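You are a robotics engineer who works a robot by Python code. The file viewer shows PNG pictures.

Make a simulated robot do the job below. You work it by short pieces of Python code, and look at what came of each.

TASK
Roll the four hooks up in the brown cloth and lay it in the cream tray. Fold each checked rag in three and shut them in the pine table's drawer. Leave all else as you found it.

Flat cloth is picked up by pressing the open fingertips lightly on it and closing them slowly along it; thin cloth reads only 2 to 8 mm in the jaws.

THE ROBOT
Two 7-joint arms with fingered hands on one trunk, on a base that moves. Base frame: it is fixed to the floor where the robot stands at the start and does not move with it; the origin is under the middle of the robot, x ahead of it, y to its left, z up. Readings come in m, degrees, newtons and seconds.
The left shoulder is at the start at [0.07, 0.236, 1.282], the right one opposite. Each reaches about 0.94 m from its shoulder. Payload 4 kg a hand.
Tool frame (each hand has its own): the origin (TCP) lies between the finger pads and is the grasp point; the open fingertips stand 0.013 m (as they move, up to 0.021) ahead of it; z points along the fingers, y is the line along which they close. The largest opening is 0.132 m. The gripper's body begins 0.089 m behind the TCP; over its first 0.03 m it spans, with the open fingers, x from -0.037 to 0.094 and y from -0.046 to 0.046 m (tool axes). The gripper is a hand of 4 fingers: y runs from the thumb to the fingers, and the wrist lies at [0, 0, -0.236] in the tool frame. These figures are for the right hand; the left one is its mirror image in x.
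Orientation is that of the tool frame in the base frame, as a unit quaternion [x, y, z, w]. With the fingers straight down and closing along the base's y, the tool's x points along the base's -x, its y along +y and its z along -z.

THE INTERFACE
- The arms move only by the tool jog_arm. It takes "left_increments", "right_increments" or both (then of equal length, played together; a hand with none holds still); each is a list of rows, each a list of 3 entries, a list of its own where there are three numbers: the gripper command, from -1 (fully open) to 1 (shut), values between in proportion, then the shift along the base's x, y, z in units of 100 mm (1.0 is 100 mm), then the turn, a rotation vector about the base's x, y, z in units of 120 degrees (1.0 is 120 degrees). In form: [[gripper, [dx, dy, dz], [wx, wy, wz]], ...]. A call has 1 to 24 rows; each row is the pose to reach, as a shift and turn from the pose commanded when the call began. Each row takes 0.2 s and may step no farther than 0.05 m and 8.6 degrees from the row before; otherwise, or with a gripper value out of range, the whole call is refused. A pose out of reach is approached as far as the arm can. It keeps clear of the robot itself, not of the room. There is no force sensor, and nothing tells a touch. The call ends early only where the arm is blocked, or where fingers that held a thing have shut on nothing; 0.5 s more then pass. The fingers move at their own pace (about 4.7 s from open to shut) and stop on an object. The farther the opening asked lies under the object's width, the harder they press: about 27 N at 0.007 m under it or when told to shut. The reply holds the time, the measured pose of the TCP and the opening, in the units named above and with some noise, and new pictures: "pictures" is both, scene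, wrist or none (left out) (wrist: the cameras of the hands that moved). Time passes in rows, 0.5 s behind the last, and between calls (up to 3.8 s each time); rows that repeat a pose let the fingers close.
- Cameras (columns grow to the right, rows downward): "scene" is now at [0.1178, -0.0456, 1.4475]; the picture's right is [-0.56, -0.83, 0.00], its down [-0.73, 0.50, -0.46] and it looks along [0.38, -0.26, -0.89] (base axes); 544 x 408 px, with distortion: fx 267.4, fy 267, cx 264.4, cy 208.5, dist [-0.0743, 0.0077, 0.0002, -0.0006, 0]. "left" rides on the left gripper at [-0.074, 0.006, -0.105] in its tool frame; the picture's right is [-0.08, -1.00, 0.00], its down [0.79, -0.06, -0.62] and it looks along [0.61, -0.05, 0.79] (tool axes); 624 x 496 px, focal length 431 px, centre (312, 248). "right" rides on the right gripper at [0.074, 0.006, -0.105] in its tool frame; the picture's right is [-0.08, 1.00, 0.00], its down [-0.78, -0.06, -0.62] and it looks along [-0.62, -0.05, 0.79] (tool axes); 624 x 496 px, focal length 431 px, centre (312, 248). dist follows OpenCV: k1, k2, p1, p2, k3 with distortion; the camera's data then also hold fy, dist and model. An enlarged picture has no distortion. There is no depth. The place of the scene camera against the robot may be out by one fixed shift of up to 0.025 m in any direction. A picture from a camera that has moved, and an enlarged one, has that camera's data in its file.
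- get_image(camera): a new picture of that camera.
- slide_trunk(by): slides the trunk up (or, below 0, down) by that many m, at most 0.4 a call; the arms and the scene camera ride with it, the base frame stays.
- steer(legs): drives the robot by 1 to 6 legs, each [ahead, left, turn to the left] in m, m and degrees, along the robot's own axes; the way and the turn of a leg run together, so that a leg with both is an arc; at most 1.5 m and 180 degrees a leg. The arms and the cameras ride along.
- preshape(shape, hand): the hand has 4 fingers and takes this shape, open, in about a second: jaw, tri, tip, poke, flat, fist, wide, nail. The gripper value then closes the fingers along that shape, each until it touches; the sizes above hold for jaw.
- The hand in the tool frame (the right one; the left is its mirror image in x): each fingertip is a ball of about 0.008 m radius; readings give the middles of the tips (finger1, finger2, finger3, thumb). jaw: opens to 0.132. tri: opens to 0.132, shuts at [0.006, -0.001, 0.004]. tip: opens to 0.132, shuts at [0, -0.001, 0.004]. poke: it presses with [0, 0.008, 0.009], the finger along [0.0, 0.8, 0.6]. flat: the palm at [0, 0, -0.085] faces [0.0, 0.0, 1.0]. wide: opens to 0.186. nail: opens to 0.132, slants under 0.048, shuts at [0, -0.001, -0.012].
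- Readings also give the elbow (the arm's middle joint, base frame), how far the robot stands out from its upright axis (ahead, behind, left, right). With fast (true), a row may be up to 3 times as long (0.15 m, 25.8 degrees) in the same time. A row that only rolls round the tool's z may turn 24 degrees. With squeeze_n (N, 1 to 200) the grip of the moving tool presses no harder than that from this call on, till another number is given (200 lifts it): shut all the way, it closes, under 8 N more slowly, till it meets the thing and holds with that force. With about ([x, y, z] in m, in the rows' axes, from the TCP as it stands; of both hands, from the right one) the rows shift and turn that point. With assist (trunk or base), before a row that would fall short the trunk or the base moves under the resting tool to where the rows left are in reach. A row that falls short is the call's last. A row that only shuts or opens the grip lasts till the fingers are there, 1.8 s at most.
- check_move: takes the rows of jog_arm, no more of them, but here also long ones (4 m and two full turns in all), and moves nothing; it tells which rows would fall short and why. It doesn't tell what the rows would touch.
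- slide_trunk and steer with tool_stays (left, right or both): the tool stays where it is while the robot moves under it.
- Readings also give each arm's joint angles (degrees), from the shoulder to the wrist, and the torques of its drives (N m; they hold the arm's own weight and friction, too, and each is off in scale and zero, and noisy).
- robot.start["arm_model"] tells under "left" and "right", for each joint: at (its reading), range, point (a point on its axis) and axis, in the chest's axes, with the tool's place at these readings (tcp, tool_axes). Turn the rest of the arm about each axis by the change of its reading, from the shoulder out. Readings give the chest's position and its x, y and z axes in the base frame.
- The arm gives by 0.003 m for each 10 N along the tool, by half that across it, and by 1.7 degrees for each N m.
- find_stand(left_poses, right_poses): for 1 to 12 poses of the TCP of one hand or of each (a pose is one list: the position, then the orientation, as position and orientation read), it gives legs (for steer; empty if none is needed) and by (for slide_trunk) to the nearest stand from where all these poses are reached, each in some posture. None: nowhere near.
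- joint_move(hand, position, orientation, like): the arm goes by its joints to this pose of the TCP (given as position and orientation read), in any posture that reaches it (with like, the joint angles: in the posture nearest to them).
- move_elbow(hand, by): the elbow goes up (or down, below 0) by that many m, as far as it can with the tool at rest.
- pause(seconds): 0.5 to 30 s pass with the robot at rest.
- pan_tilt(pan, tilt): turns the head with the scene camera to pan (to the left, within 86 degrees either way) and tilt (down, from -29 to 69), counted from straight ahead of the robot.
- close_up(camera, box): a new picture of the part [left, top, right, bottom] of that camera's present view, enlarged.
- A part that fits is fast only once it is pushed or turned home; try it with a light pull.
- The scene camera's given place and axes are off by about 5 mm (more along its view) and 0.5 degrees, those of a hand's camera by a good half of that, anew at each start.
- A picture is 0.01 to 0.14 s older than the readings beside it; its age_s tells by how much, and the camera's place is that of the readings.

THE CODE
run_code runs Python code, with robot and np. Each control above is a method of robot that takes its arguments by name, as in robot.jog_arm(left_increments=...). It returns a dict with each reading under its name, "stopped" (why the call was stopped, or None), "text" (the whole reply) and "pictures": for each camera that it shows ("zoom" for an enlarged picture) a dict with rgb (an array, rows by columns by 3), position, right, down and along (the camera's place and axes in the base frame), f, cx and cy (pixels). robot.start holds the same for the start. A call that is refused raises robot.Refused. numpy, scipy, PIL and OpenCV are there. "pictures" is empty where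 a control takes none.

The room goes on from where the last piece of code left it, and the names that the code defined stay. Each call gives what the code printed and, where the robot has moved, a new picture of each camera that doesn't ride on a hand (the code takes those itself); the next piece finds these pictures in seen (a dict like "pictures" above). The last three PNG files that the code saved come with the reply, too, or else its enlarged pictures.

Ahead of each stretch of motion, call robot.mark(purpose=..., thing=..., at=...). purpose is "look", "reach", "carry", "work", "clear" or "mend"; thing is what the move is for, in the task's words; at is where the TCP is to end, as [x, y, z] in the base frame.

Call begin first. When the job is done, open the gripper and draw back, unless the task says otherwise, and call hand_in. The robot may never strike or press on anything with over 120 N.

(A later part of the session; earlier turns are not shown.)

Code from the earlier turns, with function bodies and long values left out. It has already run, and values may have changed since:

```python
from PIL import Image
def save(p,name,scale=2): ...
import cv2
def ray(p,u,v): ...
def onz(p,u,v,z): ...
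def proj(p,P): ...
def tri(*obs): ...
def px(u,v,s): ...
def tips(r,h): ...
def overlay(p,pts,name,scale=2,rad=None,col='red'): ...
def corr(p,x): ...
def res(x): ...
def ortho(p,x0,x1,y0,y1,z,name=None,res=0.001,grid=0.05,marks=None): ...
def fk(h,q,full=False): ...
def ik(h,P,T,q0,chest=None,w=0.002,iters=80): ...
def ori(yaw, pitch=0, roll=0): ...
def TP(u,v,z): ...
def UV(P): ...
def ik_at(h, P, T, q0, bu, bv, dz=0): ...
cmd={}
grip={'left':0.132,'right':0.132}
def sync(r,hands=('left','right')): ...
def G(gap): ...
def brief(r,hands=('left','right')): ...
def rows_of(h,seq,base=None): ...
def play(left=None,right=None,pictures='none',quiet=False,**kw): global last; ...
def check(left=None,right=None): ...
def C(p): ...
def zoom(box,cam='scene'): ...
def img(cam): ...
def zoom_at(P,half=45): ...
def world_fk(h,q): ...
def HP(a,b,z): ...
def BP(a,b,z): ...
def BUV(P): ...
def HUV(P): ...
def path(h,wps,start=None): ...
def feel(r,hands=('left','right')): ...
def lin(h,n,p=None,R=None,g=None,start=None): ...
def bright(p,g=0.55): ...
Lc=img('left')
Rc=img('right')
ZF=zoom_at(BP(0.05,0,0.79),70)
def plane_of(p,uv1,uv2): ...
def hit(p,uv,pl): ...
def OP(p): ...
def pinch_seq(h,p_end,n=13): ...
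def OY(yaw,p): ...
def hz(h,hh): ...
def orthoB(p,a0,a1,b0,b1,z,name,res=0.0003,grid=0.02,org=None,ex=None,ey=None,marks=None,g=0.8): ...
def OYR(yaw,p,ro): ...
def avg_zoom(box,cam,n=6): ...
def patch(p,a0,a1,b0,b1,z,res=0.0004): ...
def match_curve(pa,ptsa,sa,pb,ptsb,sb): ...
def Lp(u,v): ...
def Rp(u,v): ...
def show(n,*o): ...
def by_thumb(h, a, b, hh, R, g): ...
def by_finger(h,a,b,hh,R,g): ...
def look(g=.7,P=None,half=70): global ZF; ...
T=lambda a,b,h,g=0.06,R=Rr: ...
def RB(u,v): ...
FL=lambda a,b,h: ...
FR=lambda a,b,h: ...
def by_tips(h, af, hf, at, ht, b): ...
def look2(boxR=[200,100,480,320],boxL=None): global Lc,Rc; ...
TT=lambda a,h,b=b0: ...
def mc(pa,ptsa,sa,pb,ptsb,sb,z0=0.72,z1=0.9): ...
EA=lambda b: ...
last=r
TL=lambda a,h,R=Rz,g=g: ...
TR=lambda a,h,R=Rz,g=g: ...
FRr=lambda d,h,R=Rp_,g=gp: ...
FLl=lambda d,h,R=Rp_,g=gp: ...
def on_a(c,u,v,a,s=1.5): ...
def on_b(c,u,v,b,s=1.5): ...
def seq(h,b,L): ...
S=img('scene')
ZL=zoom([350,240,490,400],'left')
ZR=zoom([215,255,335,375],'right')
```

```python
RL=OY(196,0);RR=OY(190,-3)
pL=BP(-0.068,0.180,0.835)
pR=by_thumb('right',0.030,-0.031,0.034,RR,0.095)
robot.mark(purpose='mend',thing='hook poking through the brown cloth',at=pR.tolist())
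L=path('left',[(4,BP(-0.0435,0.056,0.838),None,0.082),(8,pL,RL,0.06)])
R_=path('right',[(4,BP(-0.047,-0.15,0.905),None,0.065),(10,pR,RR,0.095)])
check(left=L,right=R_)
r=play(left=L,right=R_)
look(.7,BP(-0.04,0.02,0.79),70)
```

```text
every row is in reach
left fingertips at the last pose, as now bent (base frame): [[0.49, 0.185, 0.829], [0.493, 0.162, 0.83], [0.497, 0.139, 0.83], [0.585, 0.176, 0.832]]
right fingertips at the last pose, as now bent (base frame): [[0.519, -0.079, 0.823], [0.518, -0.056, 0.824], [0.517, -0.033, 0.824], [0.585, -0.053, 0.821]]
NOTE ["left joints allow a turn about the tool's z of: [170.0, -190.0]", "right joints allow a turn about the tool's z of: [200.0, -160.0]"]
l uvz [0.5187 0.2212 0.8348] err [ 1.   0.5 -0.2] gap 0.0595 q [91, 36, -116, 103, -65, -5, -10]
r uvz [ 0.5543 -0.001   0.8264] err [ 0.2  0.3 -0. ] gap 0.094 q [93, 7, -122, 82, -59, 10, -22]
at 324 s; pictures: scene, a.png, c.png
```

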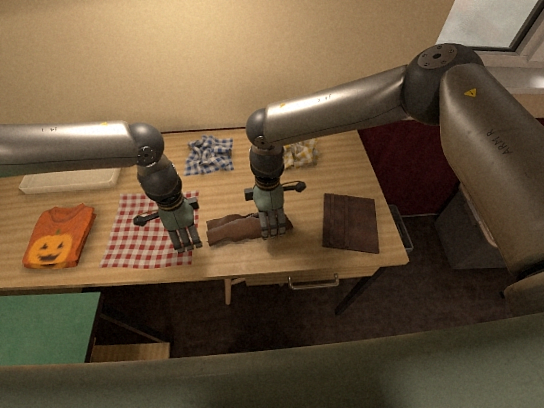

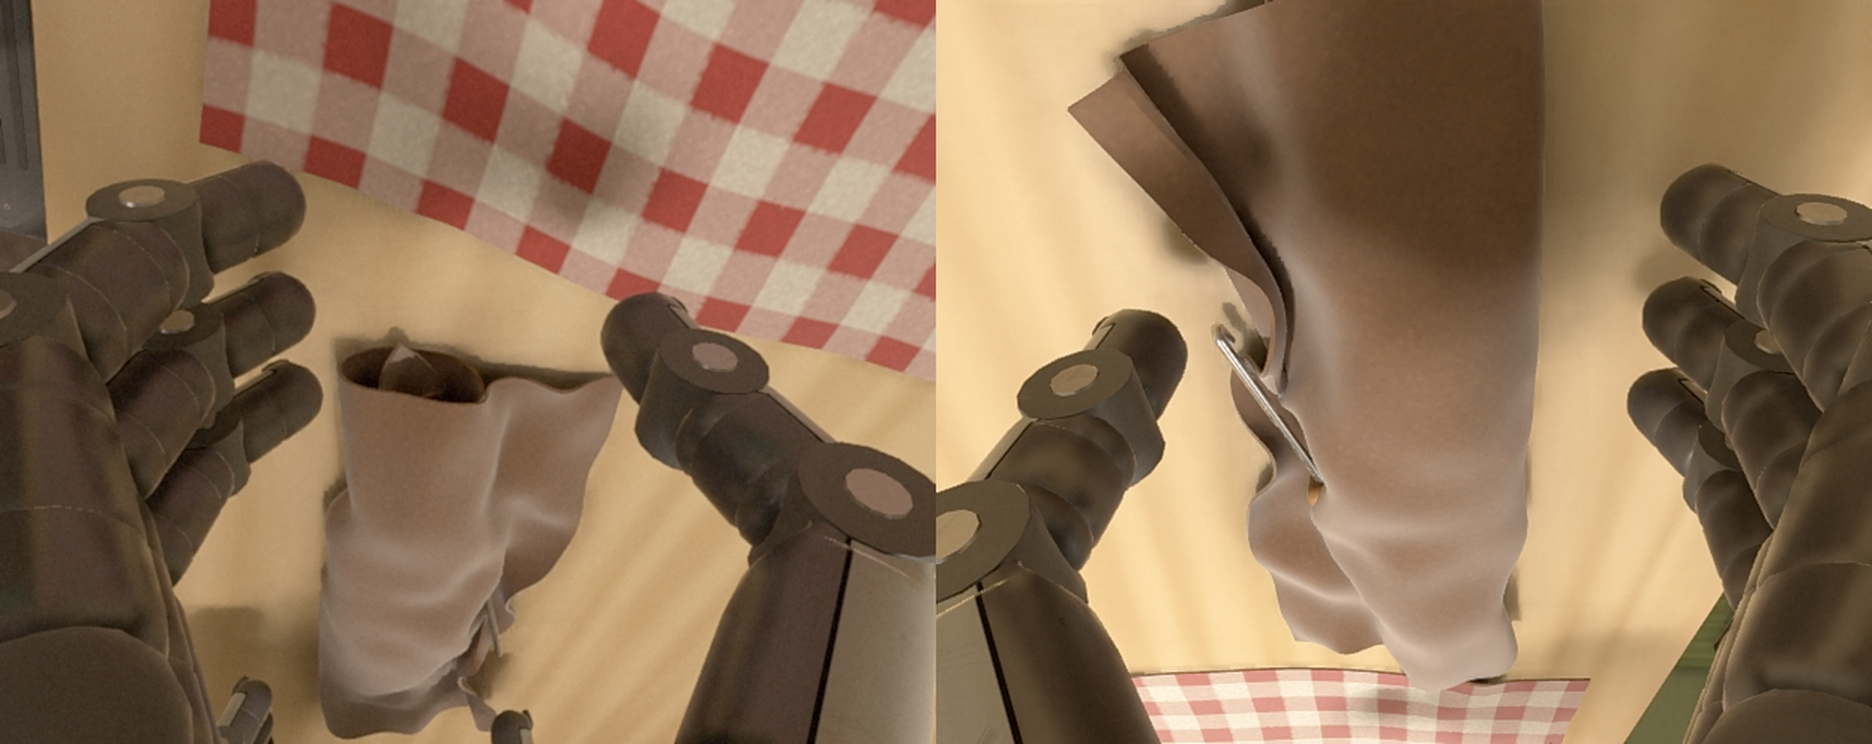

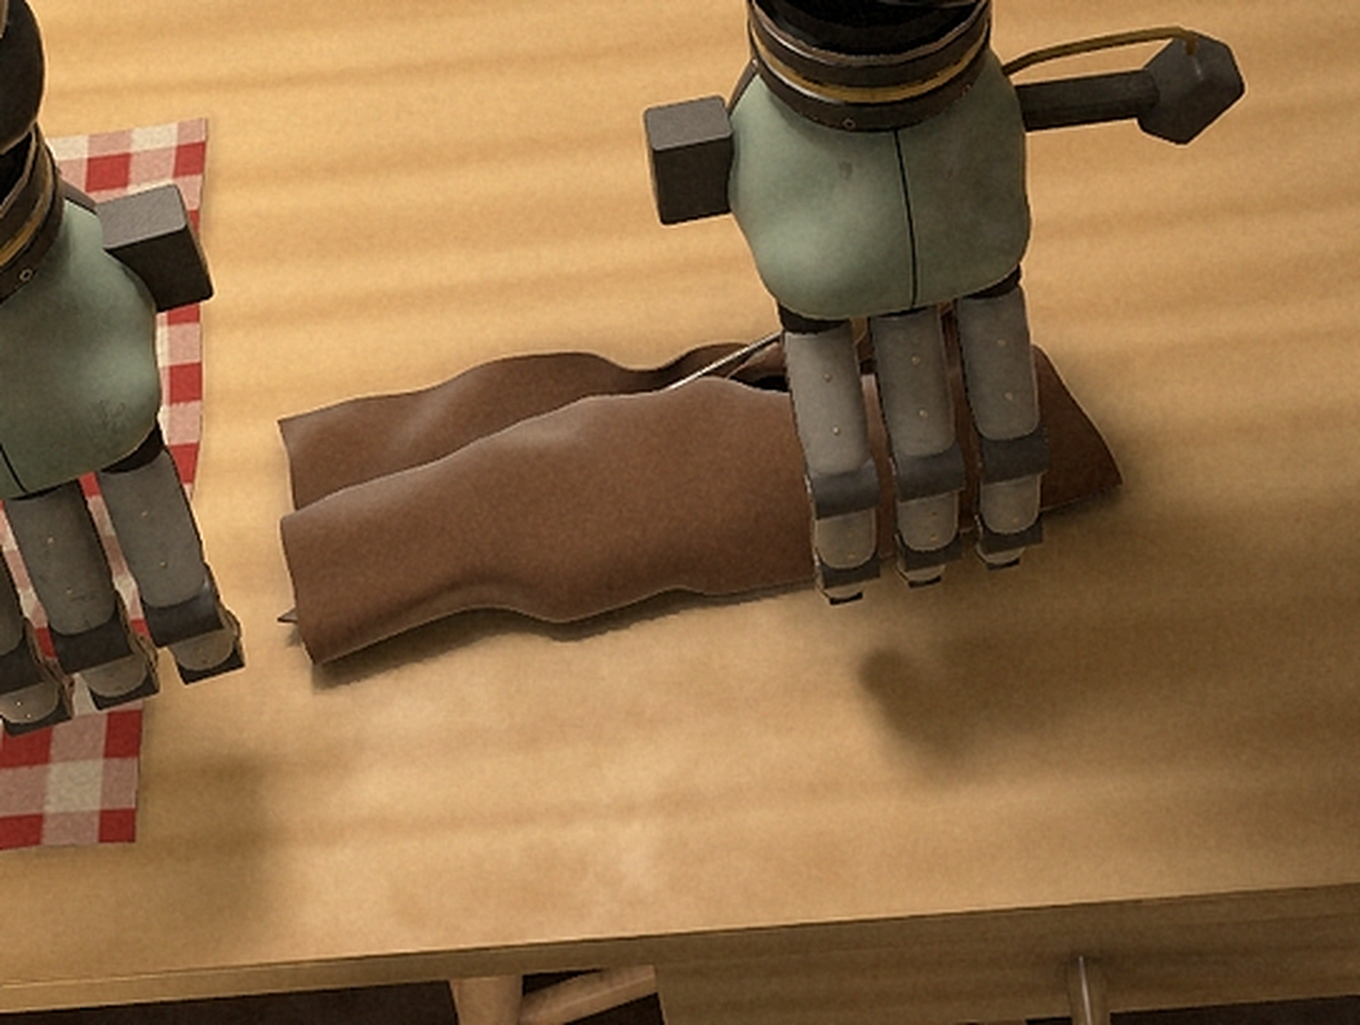

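```python
ZL=zoom([210,200,350,310],'left');ZR2=zoom([150,170,310,370],'right')
Image.fromarray(cv2.resize(bright(ZL,.45)['rgb'],None,fx=2,fy=2,interpolation=cv2.INTER_CUBIC)).save('a.png')
Image.fromarray(cv2.resize(bright(ZR2,.65)['rgb'],None,fx=2,fy=2,interpolation=cv2.INTER_CUBIC)).save('b.png')
show('tip',(Lc,*px(499,655,1.5)),(Rc,*px(1218-936,331,1.5)))
show('tip R-R',(ZR,*px(450,345,2)),(Rc,*px(1218-936,331,1.5)))
for X,e in mc(Rc,[(1318-936,480),(1270-936,410)],1.5,Lc,[(484,570),(499,655)],1.5): print(np.round(BUV(X)*1000-[0,0,783]),e)
print([np.round(BUV(t)*1000-[0,0,783]) for t in tips(last,'right')])
```

```text
tip [ 20. -12.   5.] [0.0005, 0.0005]
tip R-R [ 15. -22.  19.] [0.0011, 0.0011]
[-8. 43.  6.] 0.0
[ 6. 15.  5.] 0.0001
[array([-76., -72.,  40.]), array([-80., -50.,  40.]), array([-84., -28.,  41.]), array([ 30., -31.,  37.])]
at 324 s; pictures: a.png, b.png
```

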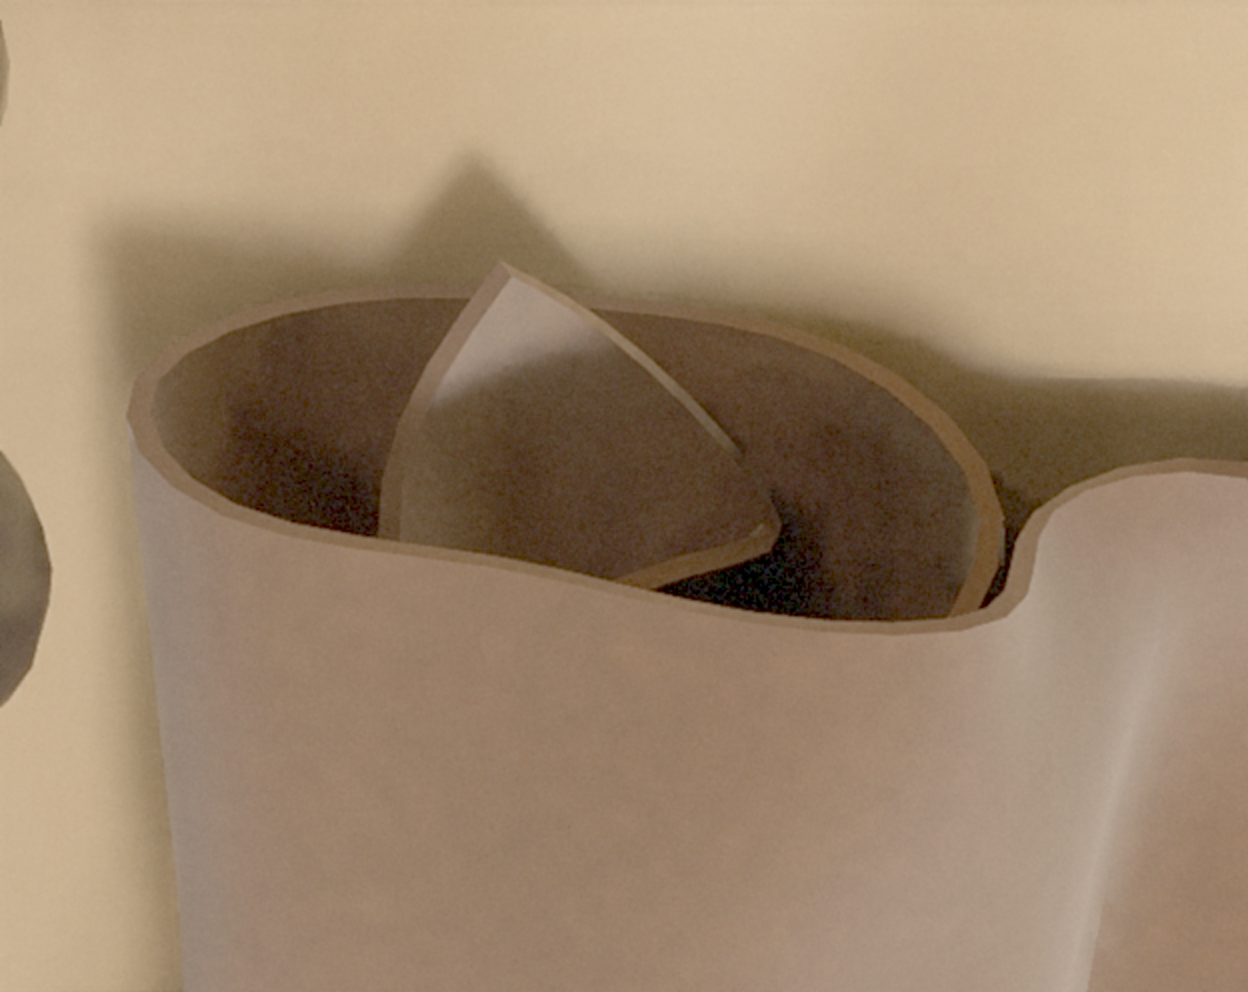

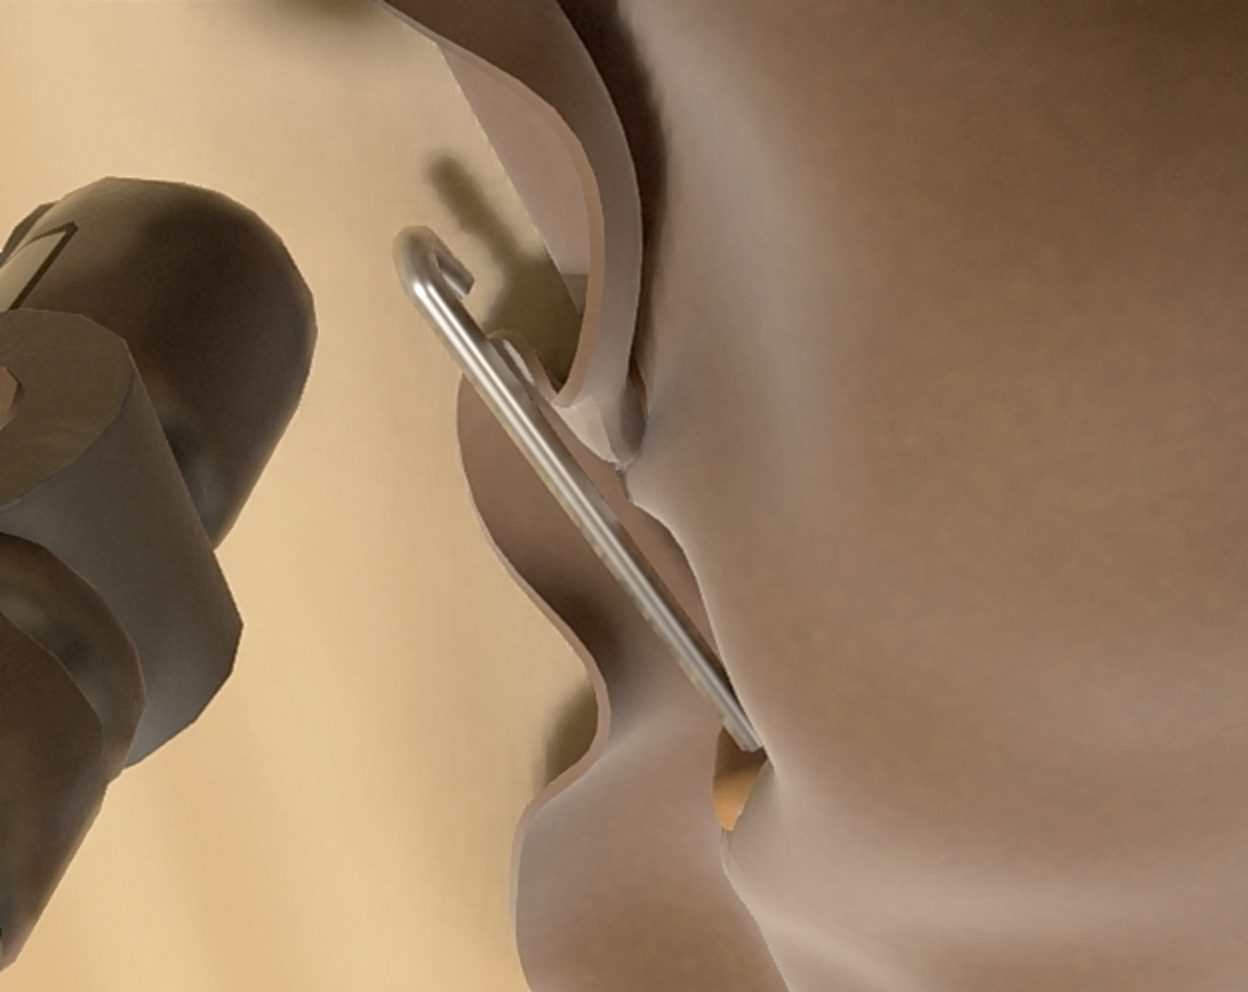

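```python
def th(a,b,hh,R=RR,g=0.095): return by_thumb('right',a/1e3,b/1e3,hh/1e3,R,g)
R_=path('right',[(4,th(27,-27,9),None,None),(2,th(24,-21.5,8.5),None,None),(4,th(17,-8,10),None,None)])
r=play(right=R_)
def lookS(name='b.png',box=[150,170,330,390]):
    global Lc,Rc
    Lc=img('left');Rc=img('right')
    z1=zoom(box,'right');z2=zoom([190,200,400,490],'left')
    a=np.concatenate([cv2.resize(bright(z2,.6)['rgb'],None,fx=1.5,fy=1.5,interpolation=cv2.INTER_CUBIC),cv2.resize(bright(z1,.65)['rgb'],None,fx=1.5,fy=1.5,interpolation=cv2.INTER_CUBIC)],1)
    Image.fromarray(a).save(name);return z2,z1
look(.7,BP(-0.04,0.02,0.79),70);Z2,Z1=lookS()
```

```text
NOTE ["right joints allow a turn about the tool's z of: [210.0, -160.0]"]
r uvz [0.5418 0.0226 0.8031] err [-0.   0.6  0.7] gap 0.094 q [90, 4, -122, 79, -59, 8, -21]
at 327 s; pictures: scene, a.png, c.png, b.png
```

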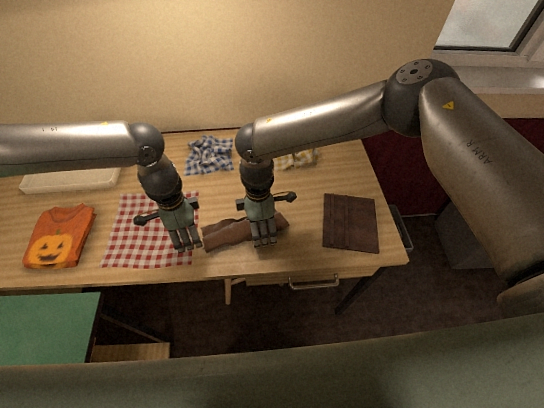

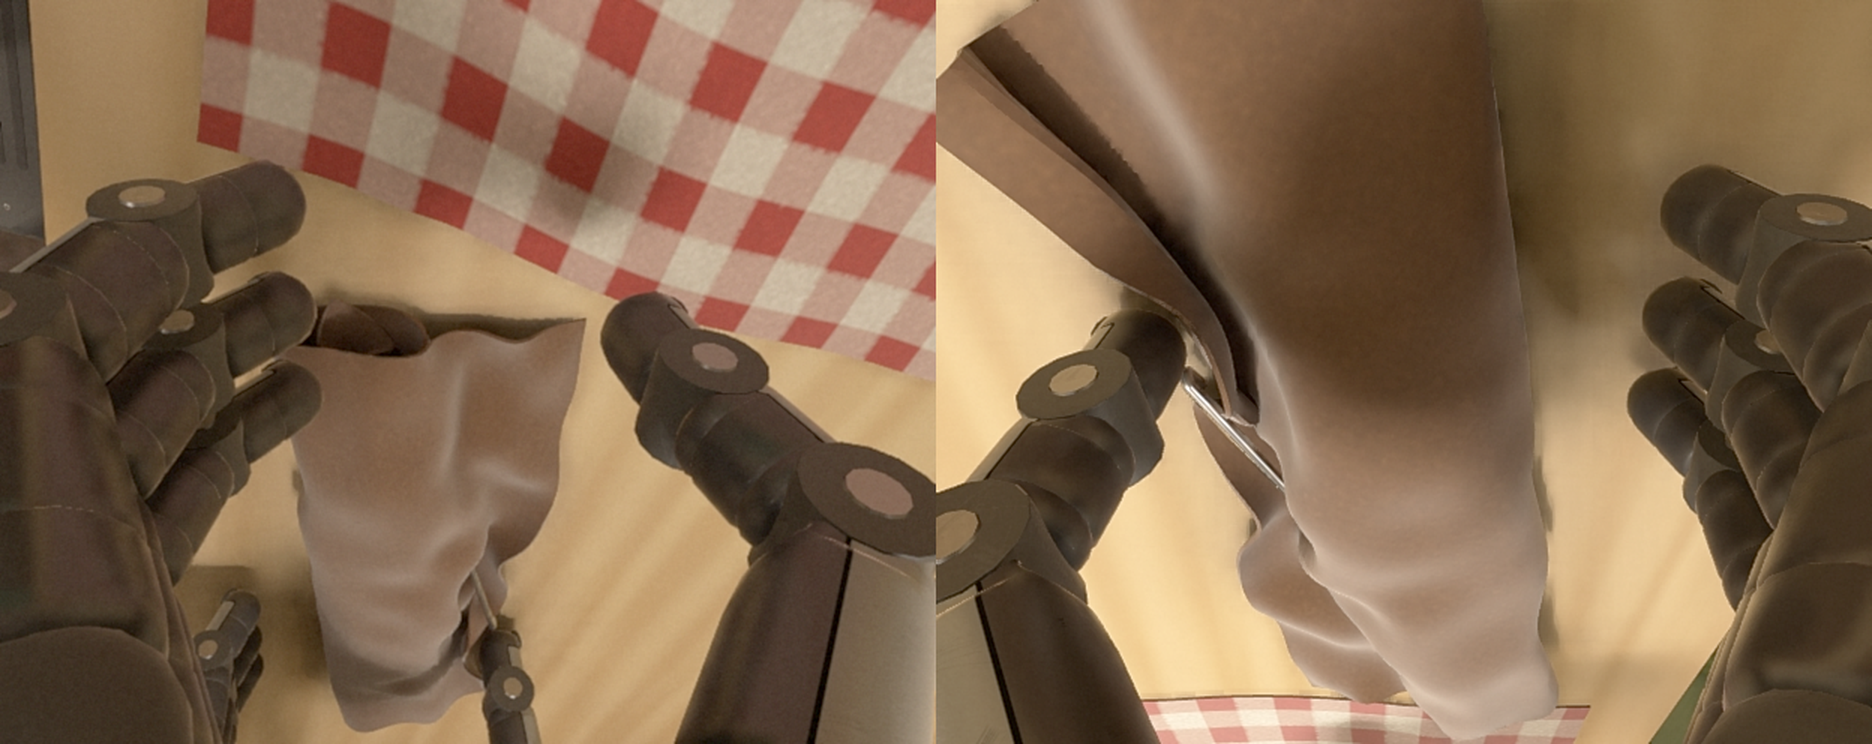

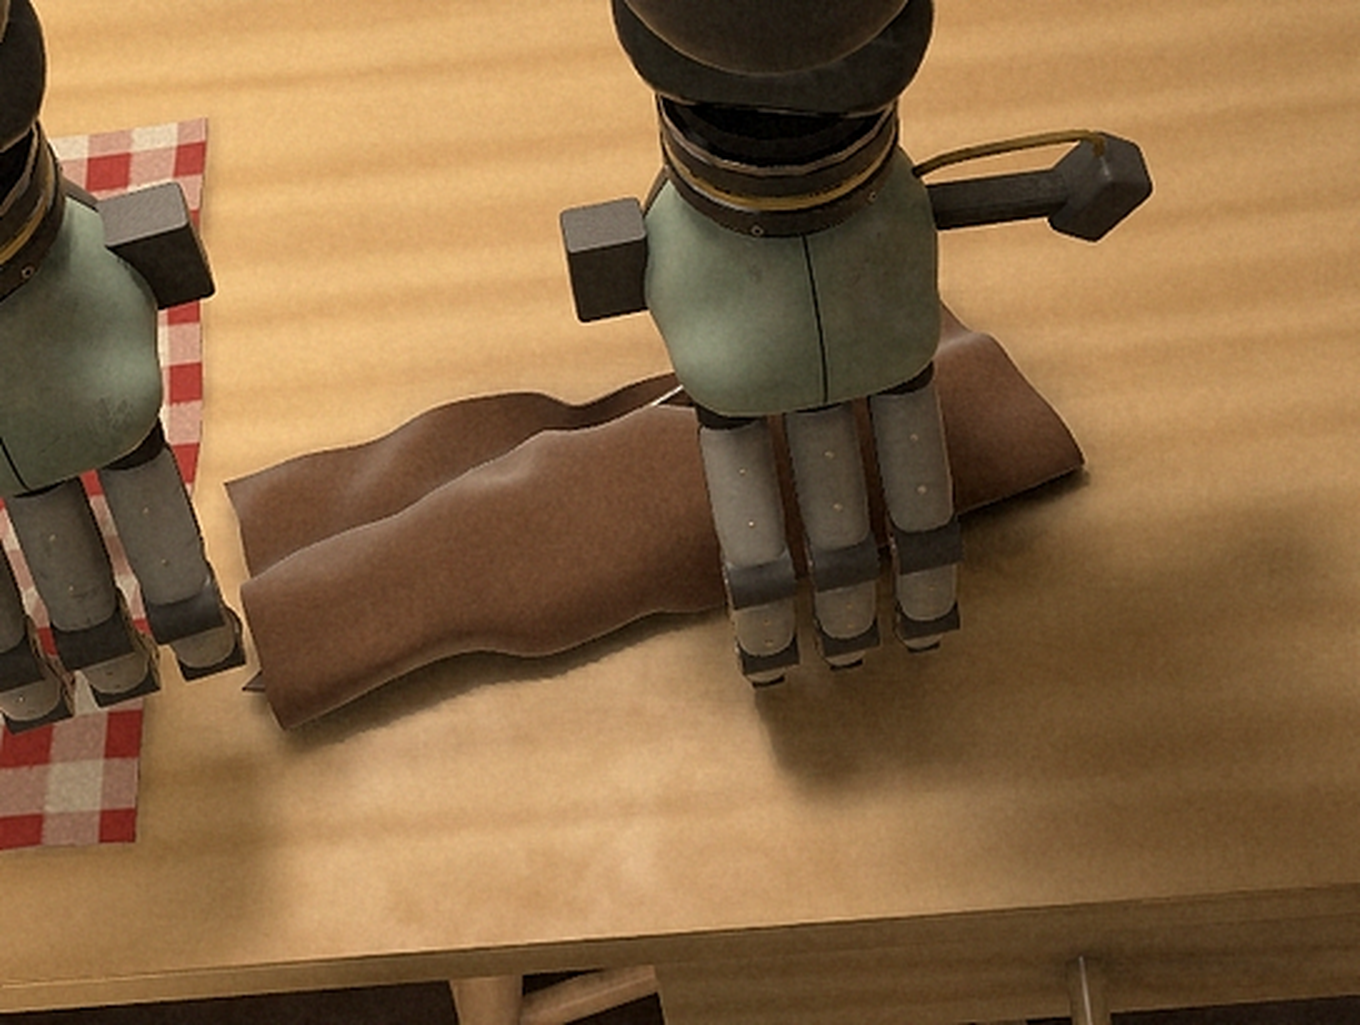

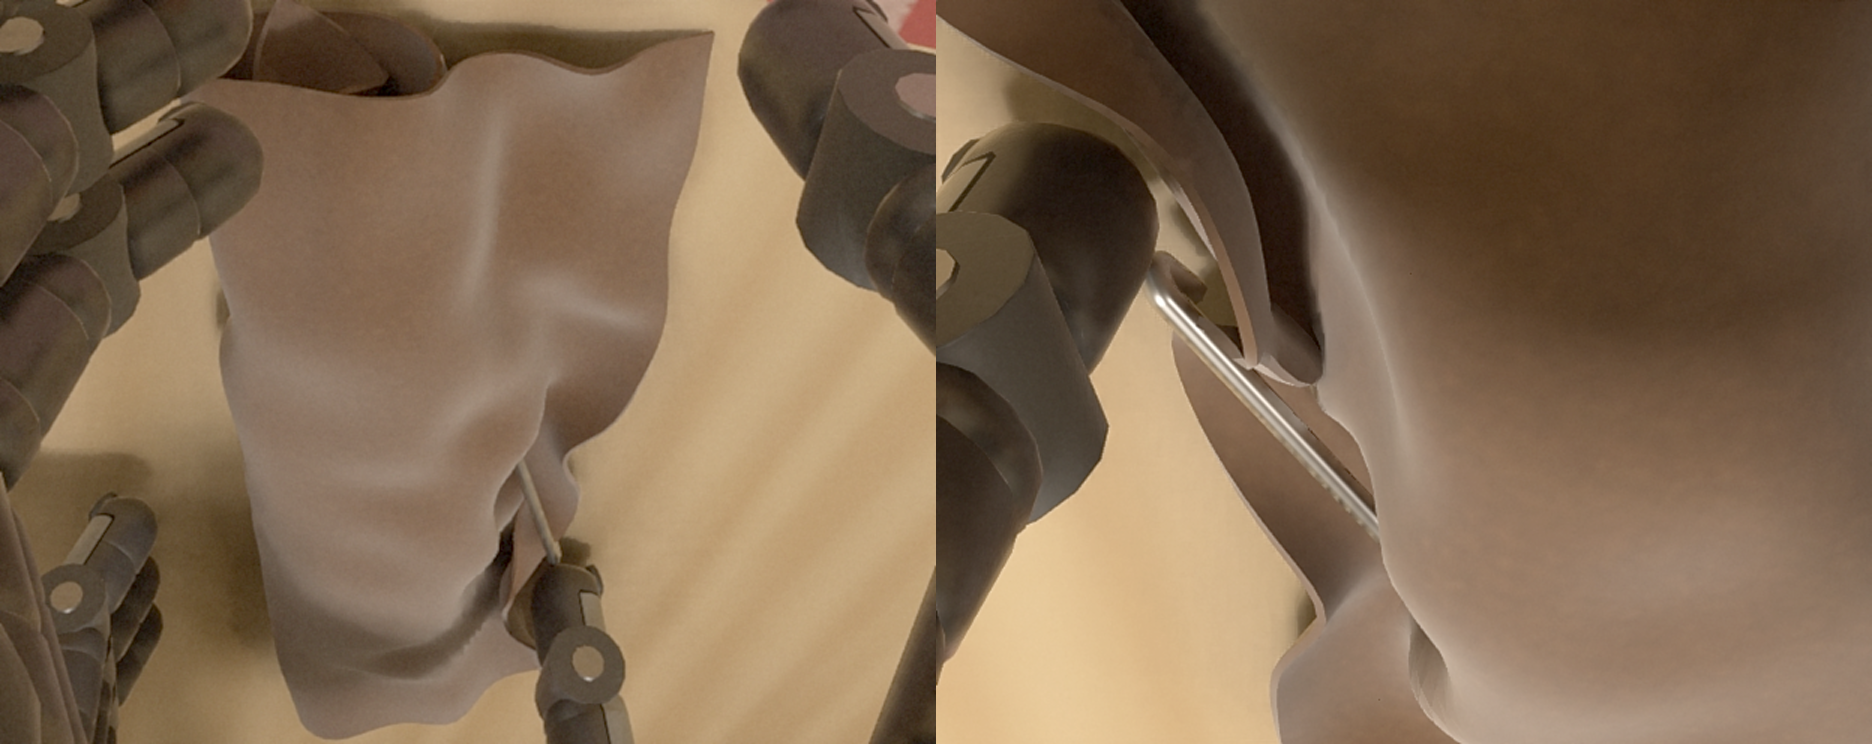

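```python
orthoB(ZF,-0.12,0.08,-0.14,0.18,0.788,'a.png',res=0.00025)
orthoB(Rc,-0.12,0.08,-0.14,0.18,0.788,'b.png',res=0.00025,g=.6)
orthoB(Lc,-0.12,0.08,-0.14,0.18,0.788,'c.png',res=0.00025,g=.6)
show('tip',(Z2,*px(556,558,1.5)),(Z1,*px(1158-936,275,1.5)))
for X,e in mc(Z1,[(1375-936,525),(1260-936,400)],1.5,Z2,[(505,425),(556,558)],1.5): print(np.round(BUV(X)*1000-[0,0,783]),e)
print([np.round(BUV(t)*1000-[0,0,783]) for t in tips(last,'right')])
```

```text
tip [10.  8.  4.] [0.0003, 0.0003]
[-13.  44.   6.] 0.0001
[-0. 25.  5.] 0.0002
[array([-89., -49.,  17.]), array([-93., -27.,  17.]), array([-97.,  -5.,  18.]), array([16., -7., 14.])]
at 327 s; pictures: a.png, b.png, c.png
```

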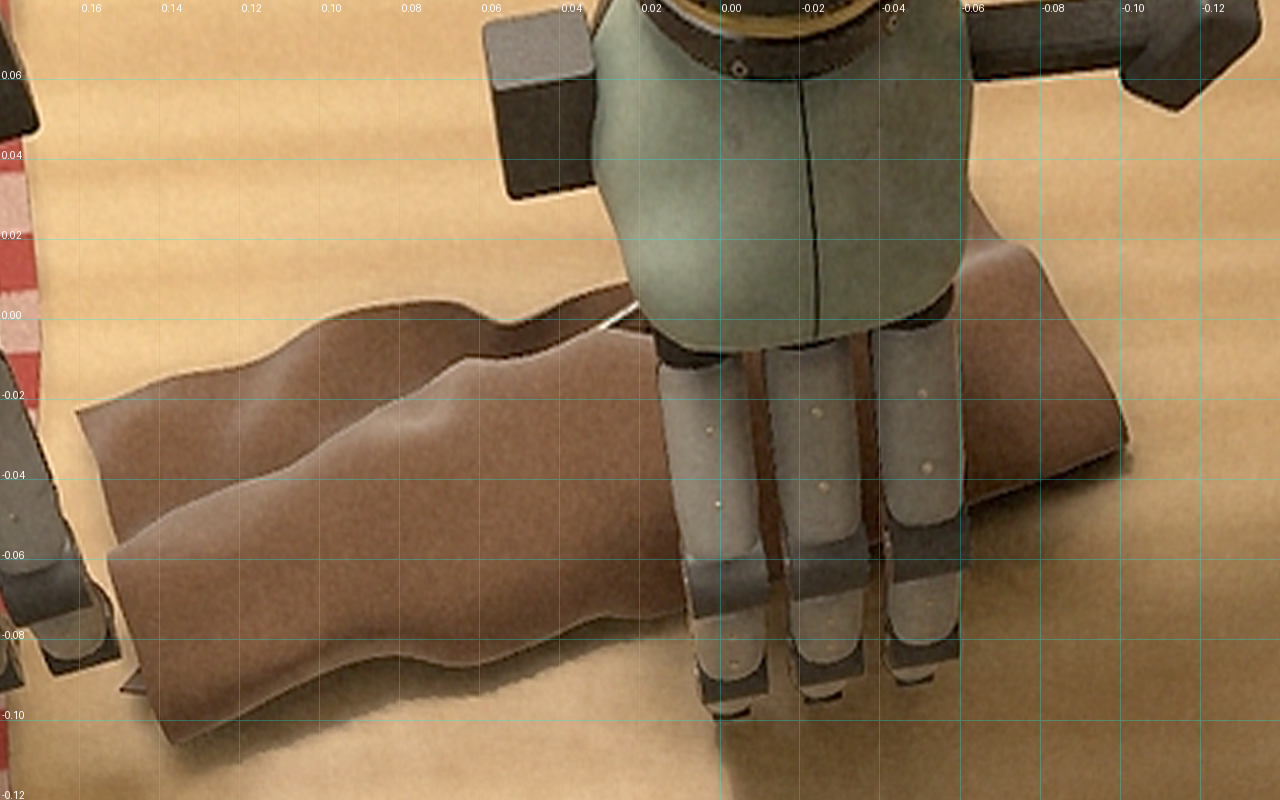

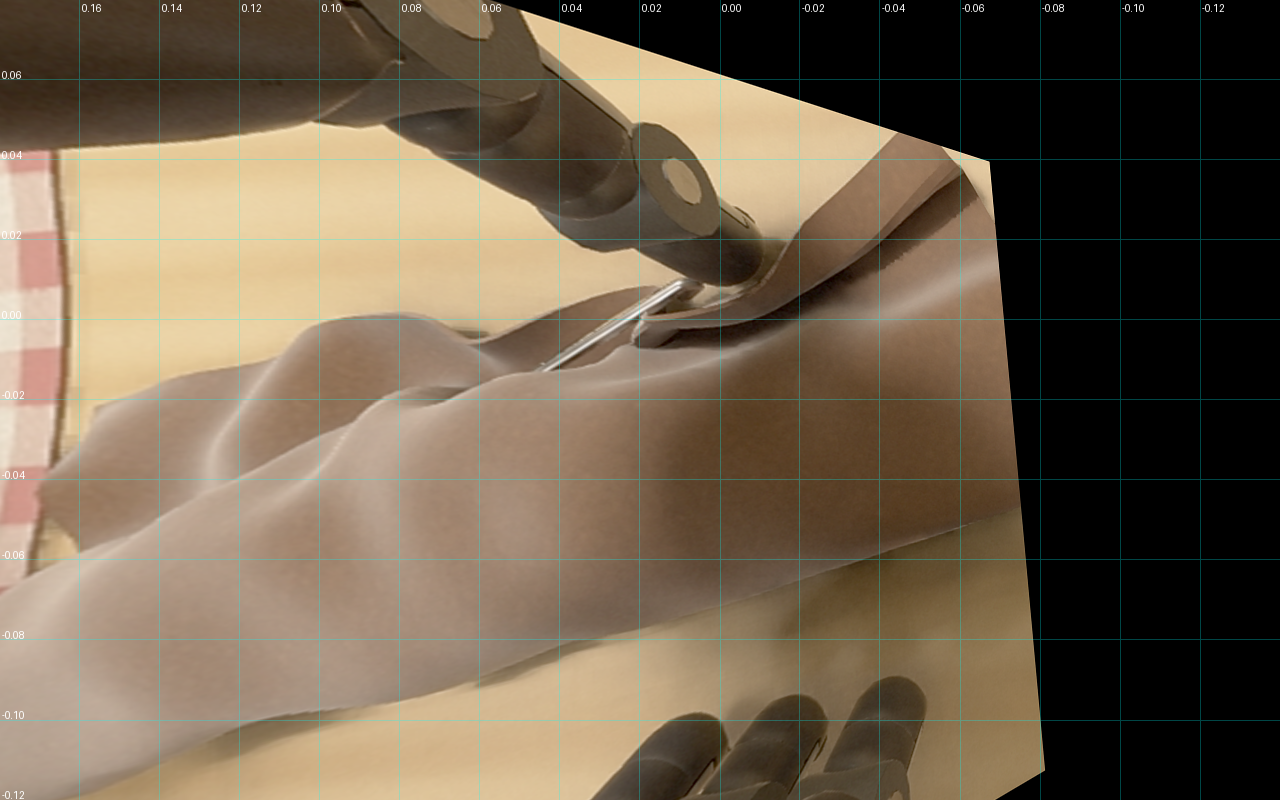

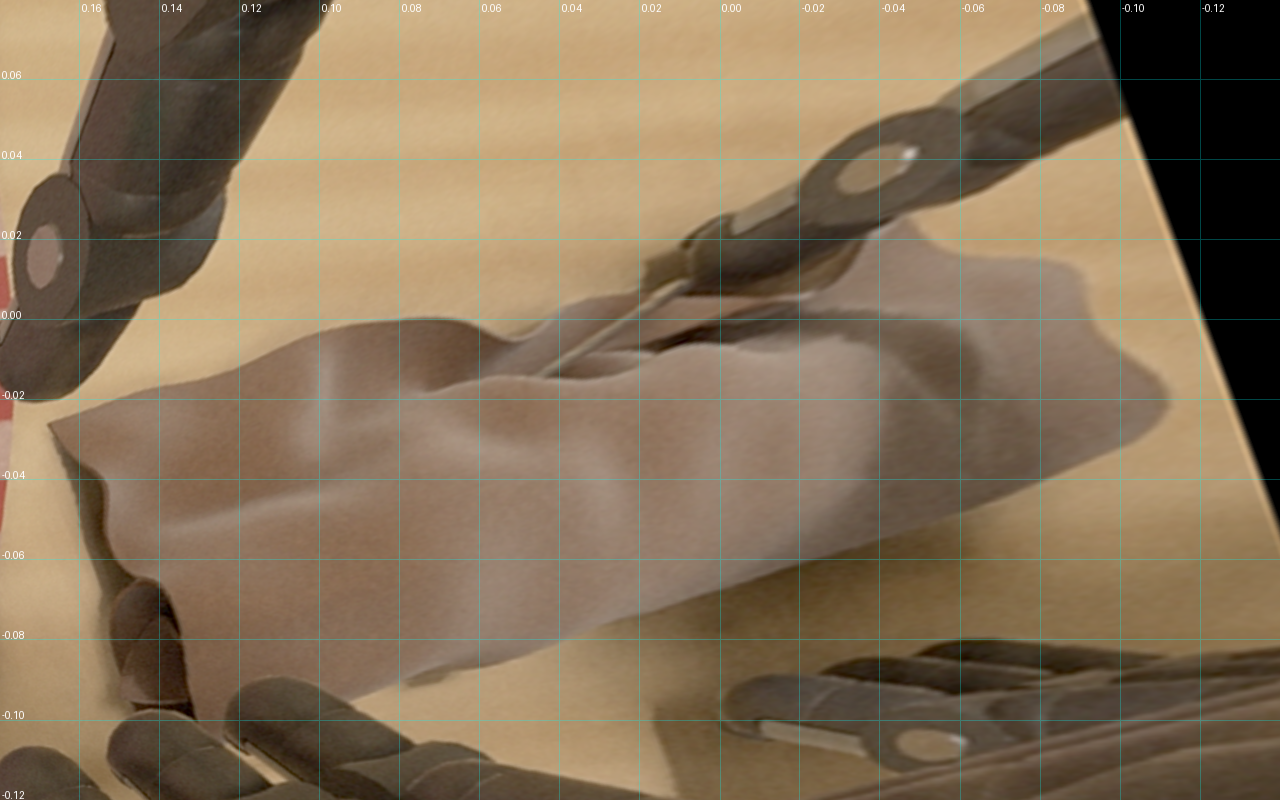

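```python
RR2=OYR(185,-14,15);RL2=OYR(170,-4,-15)
pR=by_thumb('right',-0.011,-0.075,0.030,RR2,0.045)
pL=by_thumb('left',0.021,-0.009,0.034,RL2,0.134)
robot.mark(purpose='mend',thing='hook poking through the brown cloth',at=pL.tolist())
r=robot.preshape(shape='tip',hand='left');last=r;grip['left']=0.132
print(r['left_fingertips'],r['left_finger_gap'])
R_=path('right',[(4,th(22,-18,40),None,0.085),(10,pR,RR2,0.045)])
L=path('left',[(5,BP(-0.062,0.15,0.85),None,None),(9,pL+[0,0,0.008],RL2,None),(2,pL,None,None)])
check(left=L,right=R_)
```

```text
[[-0.0231, 0.0953, -0.0068], [0.0, 0.0729, 0.0067], [0.0231, 0.0959, -0.007], [0.0002, -0.0716, 0.0057]] 0.1315
every row is in reach
left fingertips at the last pose, as now bent (base frame): [[0.447, 0.047, 0.823], [0.46, 0.016, 0.816], [0.433, 0.005, 0.835], [0.598, -0.029, 0.814]]
right fingertips at the last pose, as now bent (base frame): [[0.475, -0.114, 0.826], [0.476, -0.092, 0.832], [0.477, -0.07, 0.839], [0.585, -0.09, 0.811]]
at 327 s; pictures: scene
```

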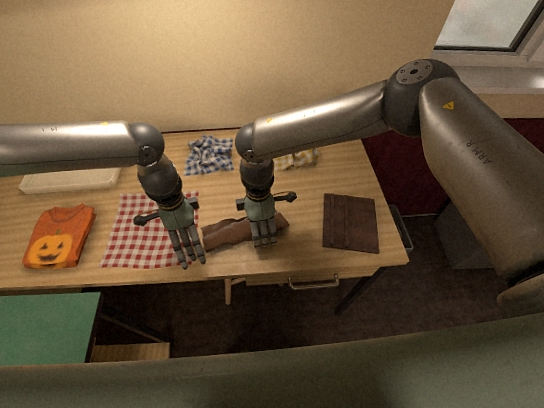

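```python
RL2=OYR(172,-8,-15)
pL=by_thumb('left',0.021,-0.009,0.032,RL2,0.126)
L=path('left',[(5,BP(-0.062,0.15,0.85),None,None),(9,pL+[0,0,0.010],RL2,None),(2,pL,None,None)])
check(left=L,right=R_)
r=play(left=L,right=R_)
look(.7,BP(-0.04,0.02,0.79),70)
for h in('left','right'):print(h,[np.round(BUV(t)*1000-[0,0,783]).tolist() for t in tips(last,h)])
```

```text
every row is in reach
left fingertips at the last pose, as now bent (base frame): [[0.451, 0.043, 0.833], [0.464, 0.012, 0.825], [0.438, 0.001, 0.846], [0.602, -0.03, 0.812]]
right fingertips at the last pose, as now bent (base frame): [[0.475, -0.114, 0.826], [0.476, -0.092, 0.832], [0.477, -0.07, 0.839], [0.585, -0.09, 0.811]]
NOTE ["left joints allow a turn about the tool's z of: [160.0, -220.0]", "right joints allow a turn about the tool's z of: [220.0, -150.0]"]
l uvz [0.5333 0.0444 0.8236] err [ 1.5 -0.1 -0.2] gap 0.1315 q [86, 18, -112, 85, -56, 11, -33]
r uvz [ 0.5376 -0.0406  0.8267] err [-0.4  0.1  0.8] gap 0.045 q [90, 22, -120, 84, -52, 22, -31]
left [[-144.0, 47.0, 56.0], [-120.0, 16.0, 43.0], [-150.0, 3.0, 68.0], [27.0, -9.0, 29.0]]
right [[-69.0, -106.0, 39.0], [-71.0, -84.0, 46.0], [-74.0, -62.0, 52.0], [-10.0, -74.0, 33.0]]
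at 332 s; pictures: scene, a.png, c.png
```

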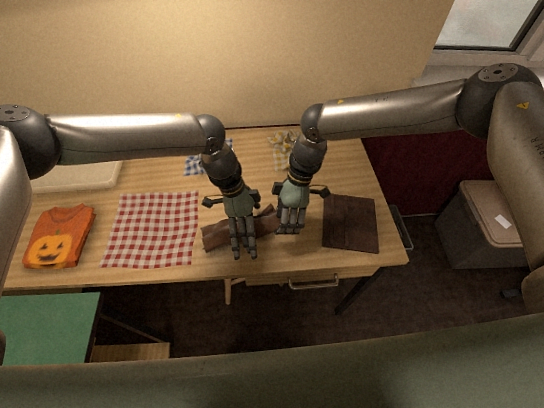

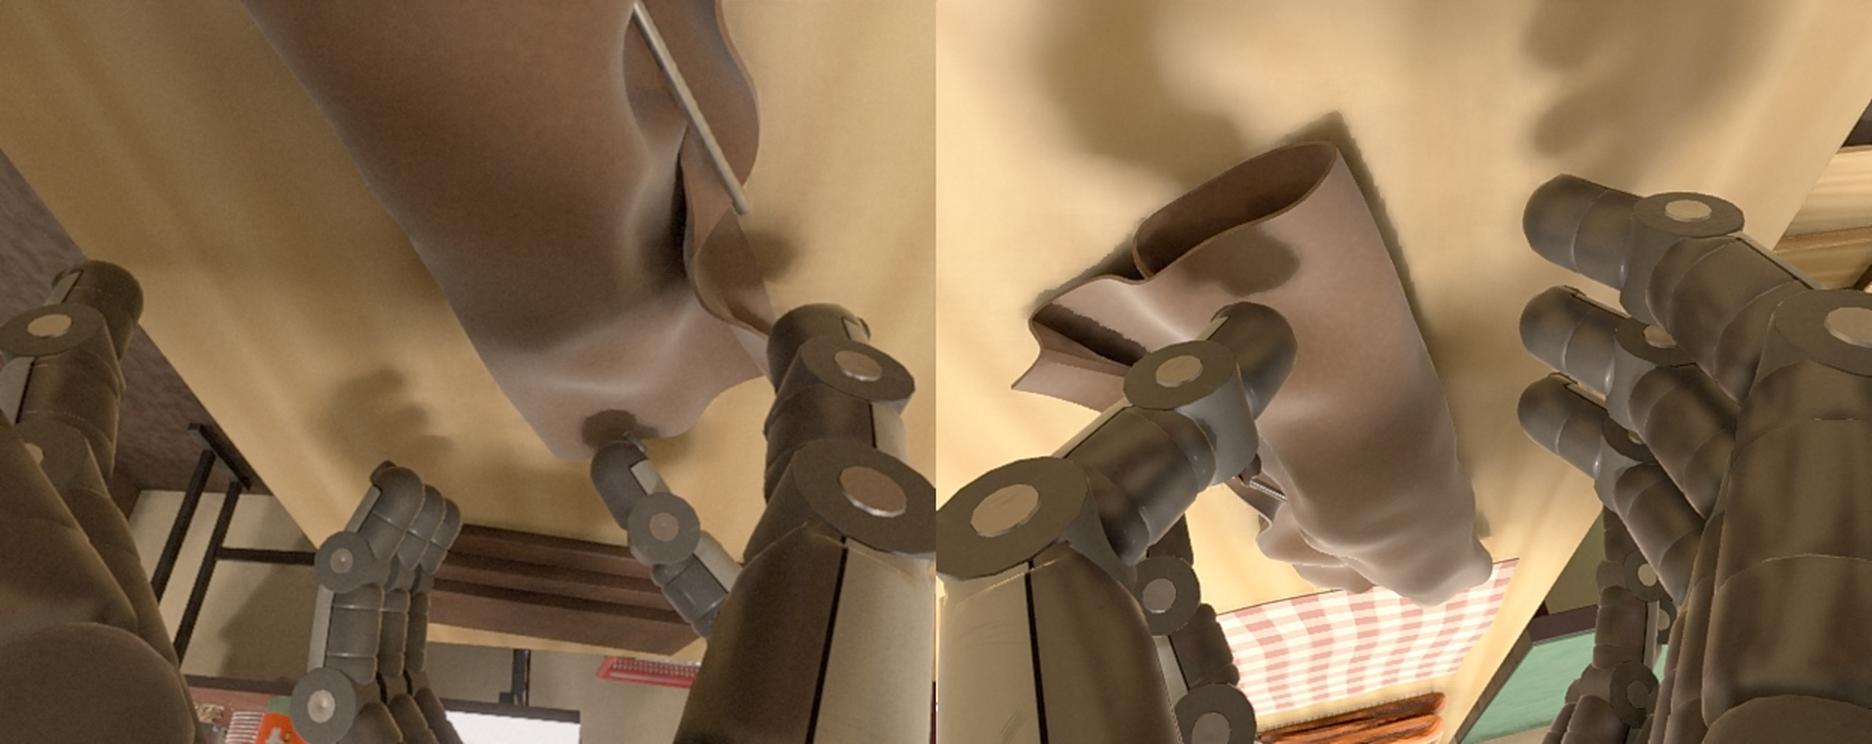

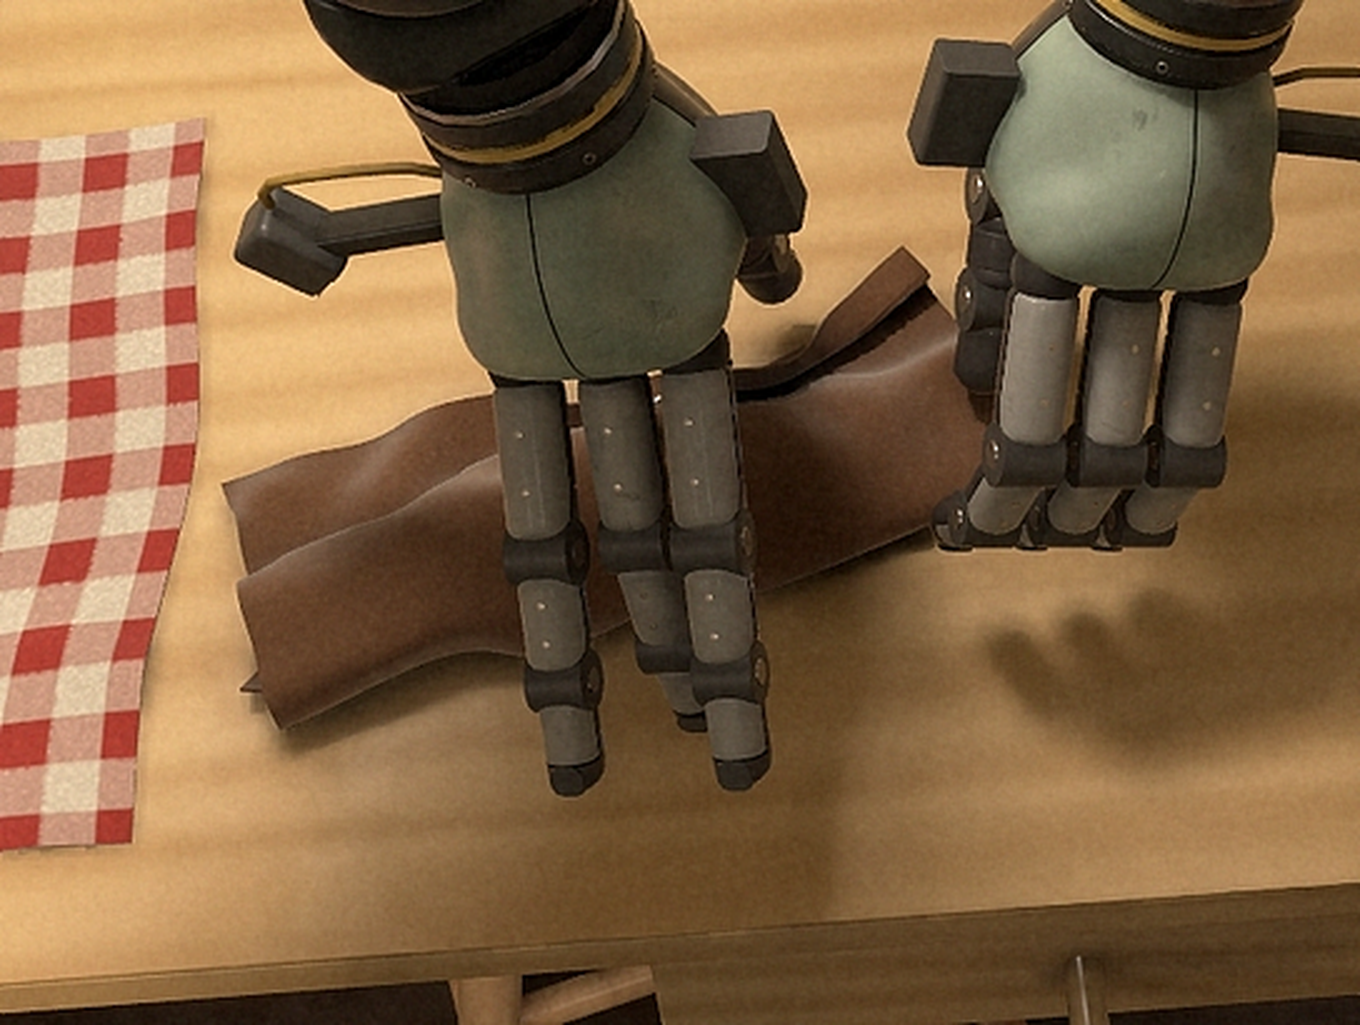

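```python
print(np.round(BUV(onz(Lc,*px(742,212,1.5),0.787))*1000), np.round(BUV(onz(Lc,*px(640,8,1.5),0.789))*1000))
def at_tip(h,i,a,b,hz_,R=None):
    # TCP such that fingertip i (as now bent) has its centre at a,b (mm) and told height hz_ (mm over 783)
    R=cmd[h][1] if R is None else R
    return BP(a/1e3,b/1e3,0.783+hz_/1e3)-R@np.array(last[h+'_fingertips'][i])
def tp(hs=('left','right')):
    for h in hs:print(h,[np.round(BUV(t)*1000-[0,0,783],1).tolist() for t in tips(last,h)])
L=path('left',[(5,at_tip('left',3,19,-5,8),None,None),(1,None,None,None)])
R_=path('right',[(4,at_tip('right',3,-12,-72,14),None,None),(2,at_tip('right',3,-12,-72,10.5),None,None)])
r=play(left=L,right=R_);tp();feel(r)
look(.7,BP(-0.04,0.02,0.79),70)
```

```text
[  9.   6. 787.] [-18.  51. 789.]
NOTE ["left joints allow a turn about the tool's z of: [160.0, -220.0]", "right joints allow a turn about the tool's z of: [220.0, -150.0]"]
l uvz [0.5264 0.0492 0.8029] err [1.1 0.3 0.2] gap 0.1315 q [84, 18, -113, 84, -54, 10, -34]
r uvz [ 0.5357 -0.0371  0.8073] err [0.3 1.3 2.5] gap 0.0447 q [88, 20, -120, 81, -51, 22, -31]
left [[-151.0, 52.1, 34.9], [-126.7, 20.2, 22.4], [-157.3, 7.8, 47.5], [20.0, -4.7, 8.4]]
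right [[-71.3, -102.0, 19.4], [-72.8, -80.2, 26.2], [-76.2, -58.4, 32.5], [-13.2, -70.7, 13.8]]
l tq [19.6, 0.81, 8.25, 0.32, 0.13, 0.16, -0.14] tips [[103.4, -12.2], [72.9, 4.6], [103.1, -12.0], [-76.6, 4.3]]
r tq [21.41, -0.29, 6.99, -0.61, -0.14, 0.54, 0.0] tips [[30.1, 5.1], [29.8, 4.6], [31.2, 5.0], [-31.8, 4.3]]
at 333 s; pictures: scene, a.png, c.png
```

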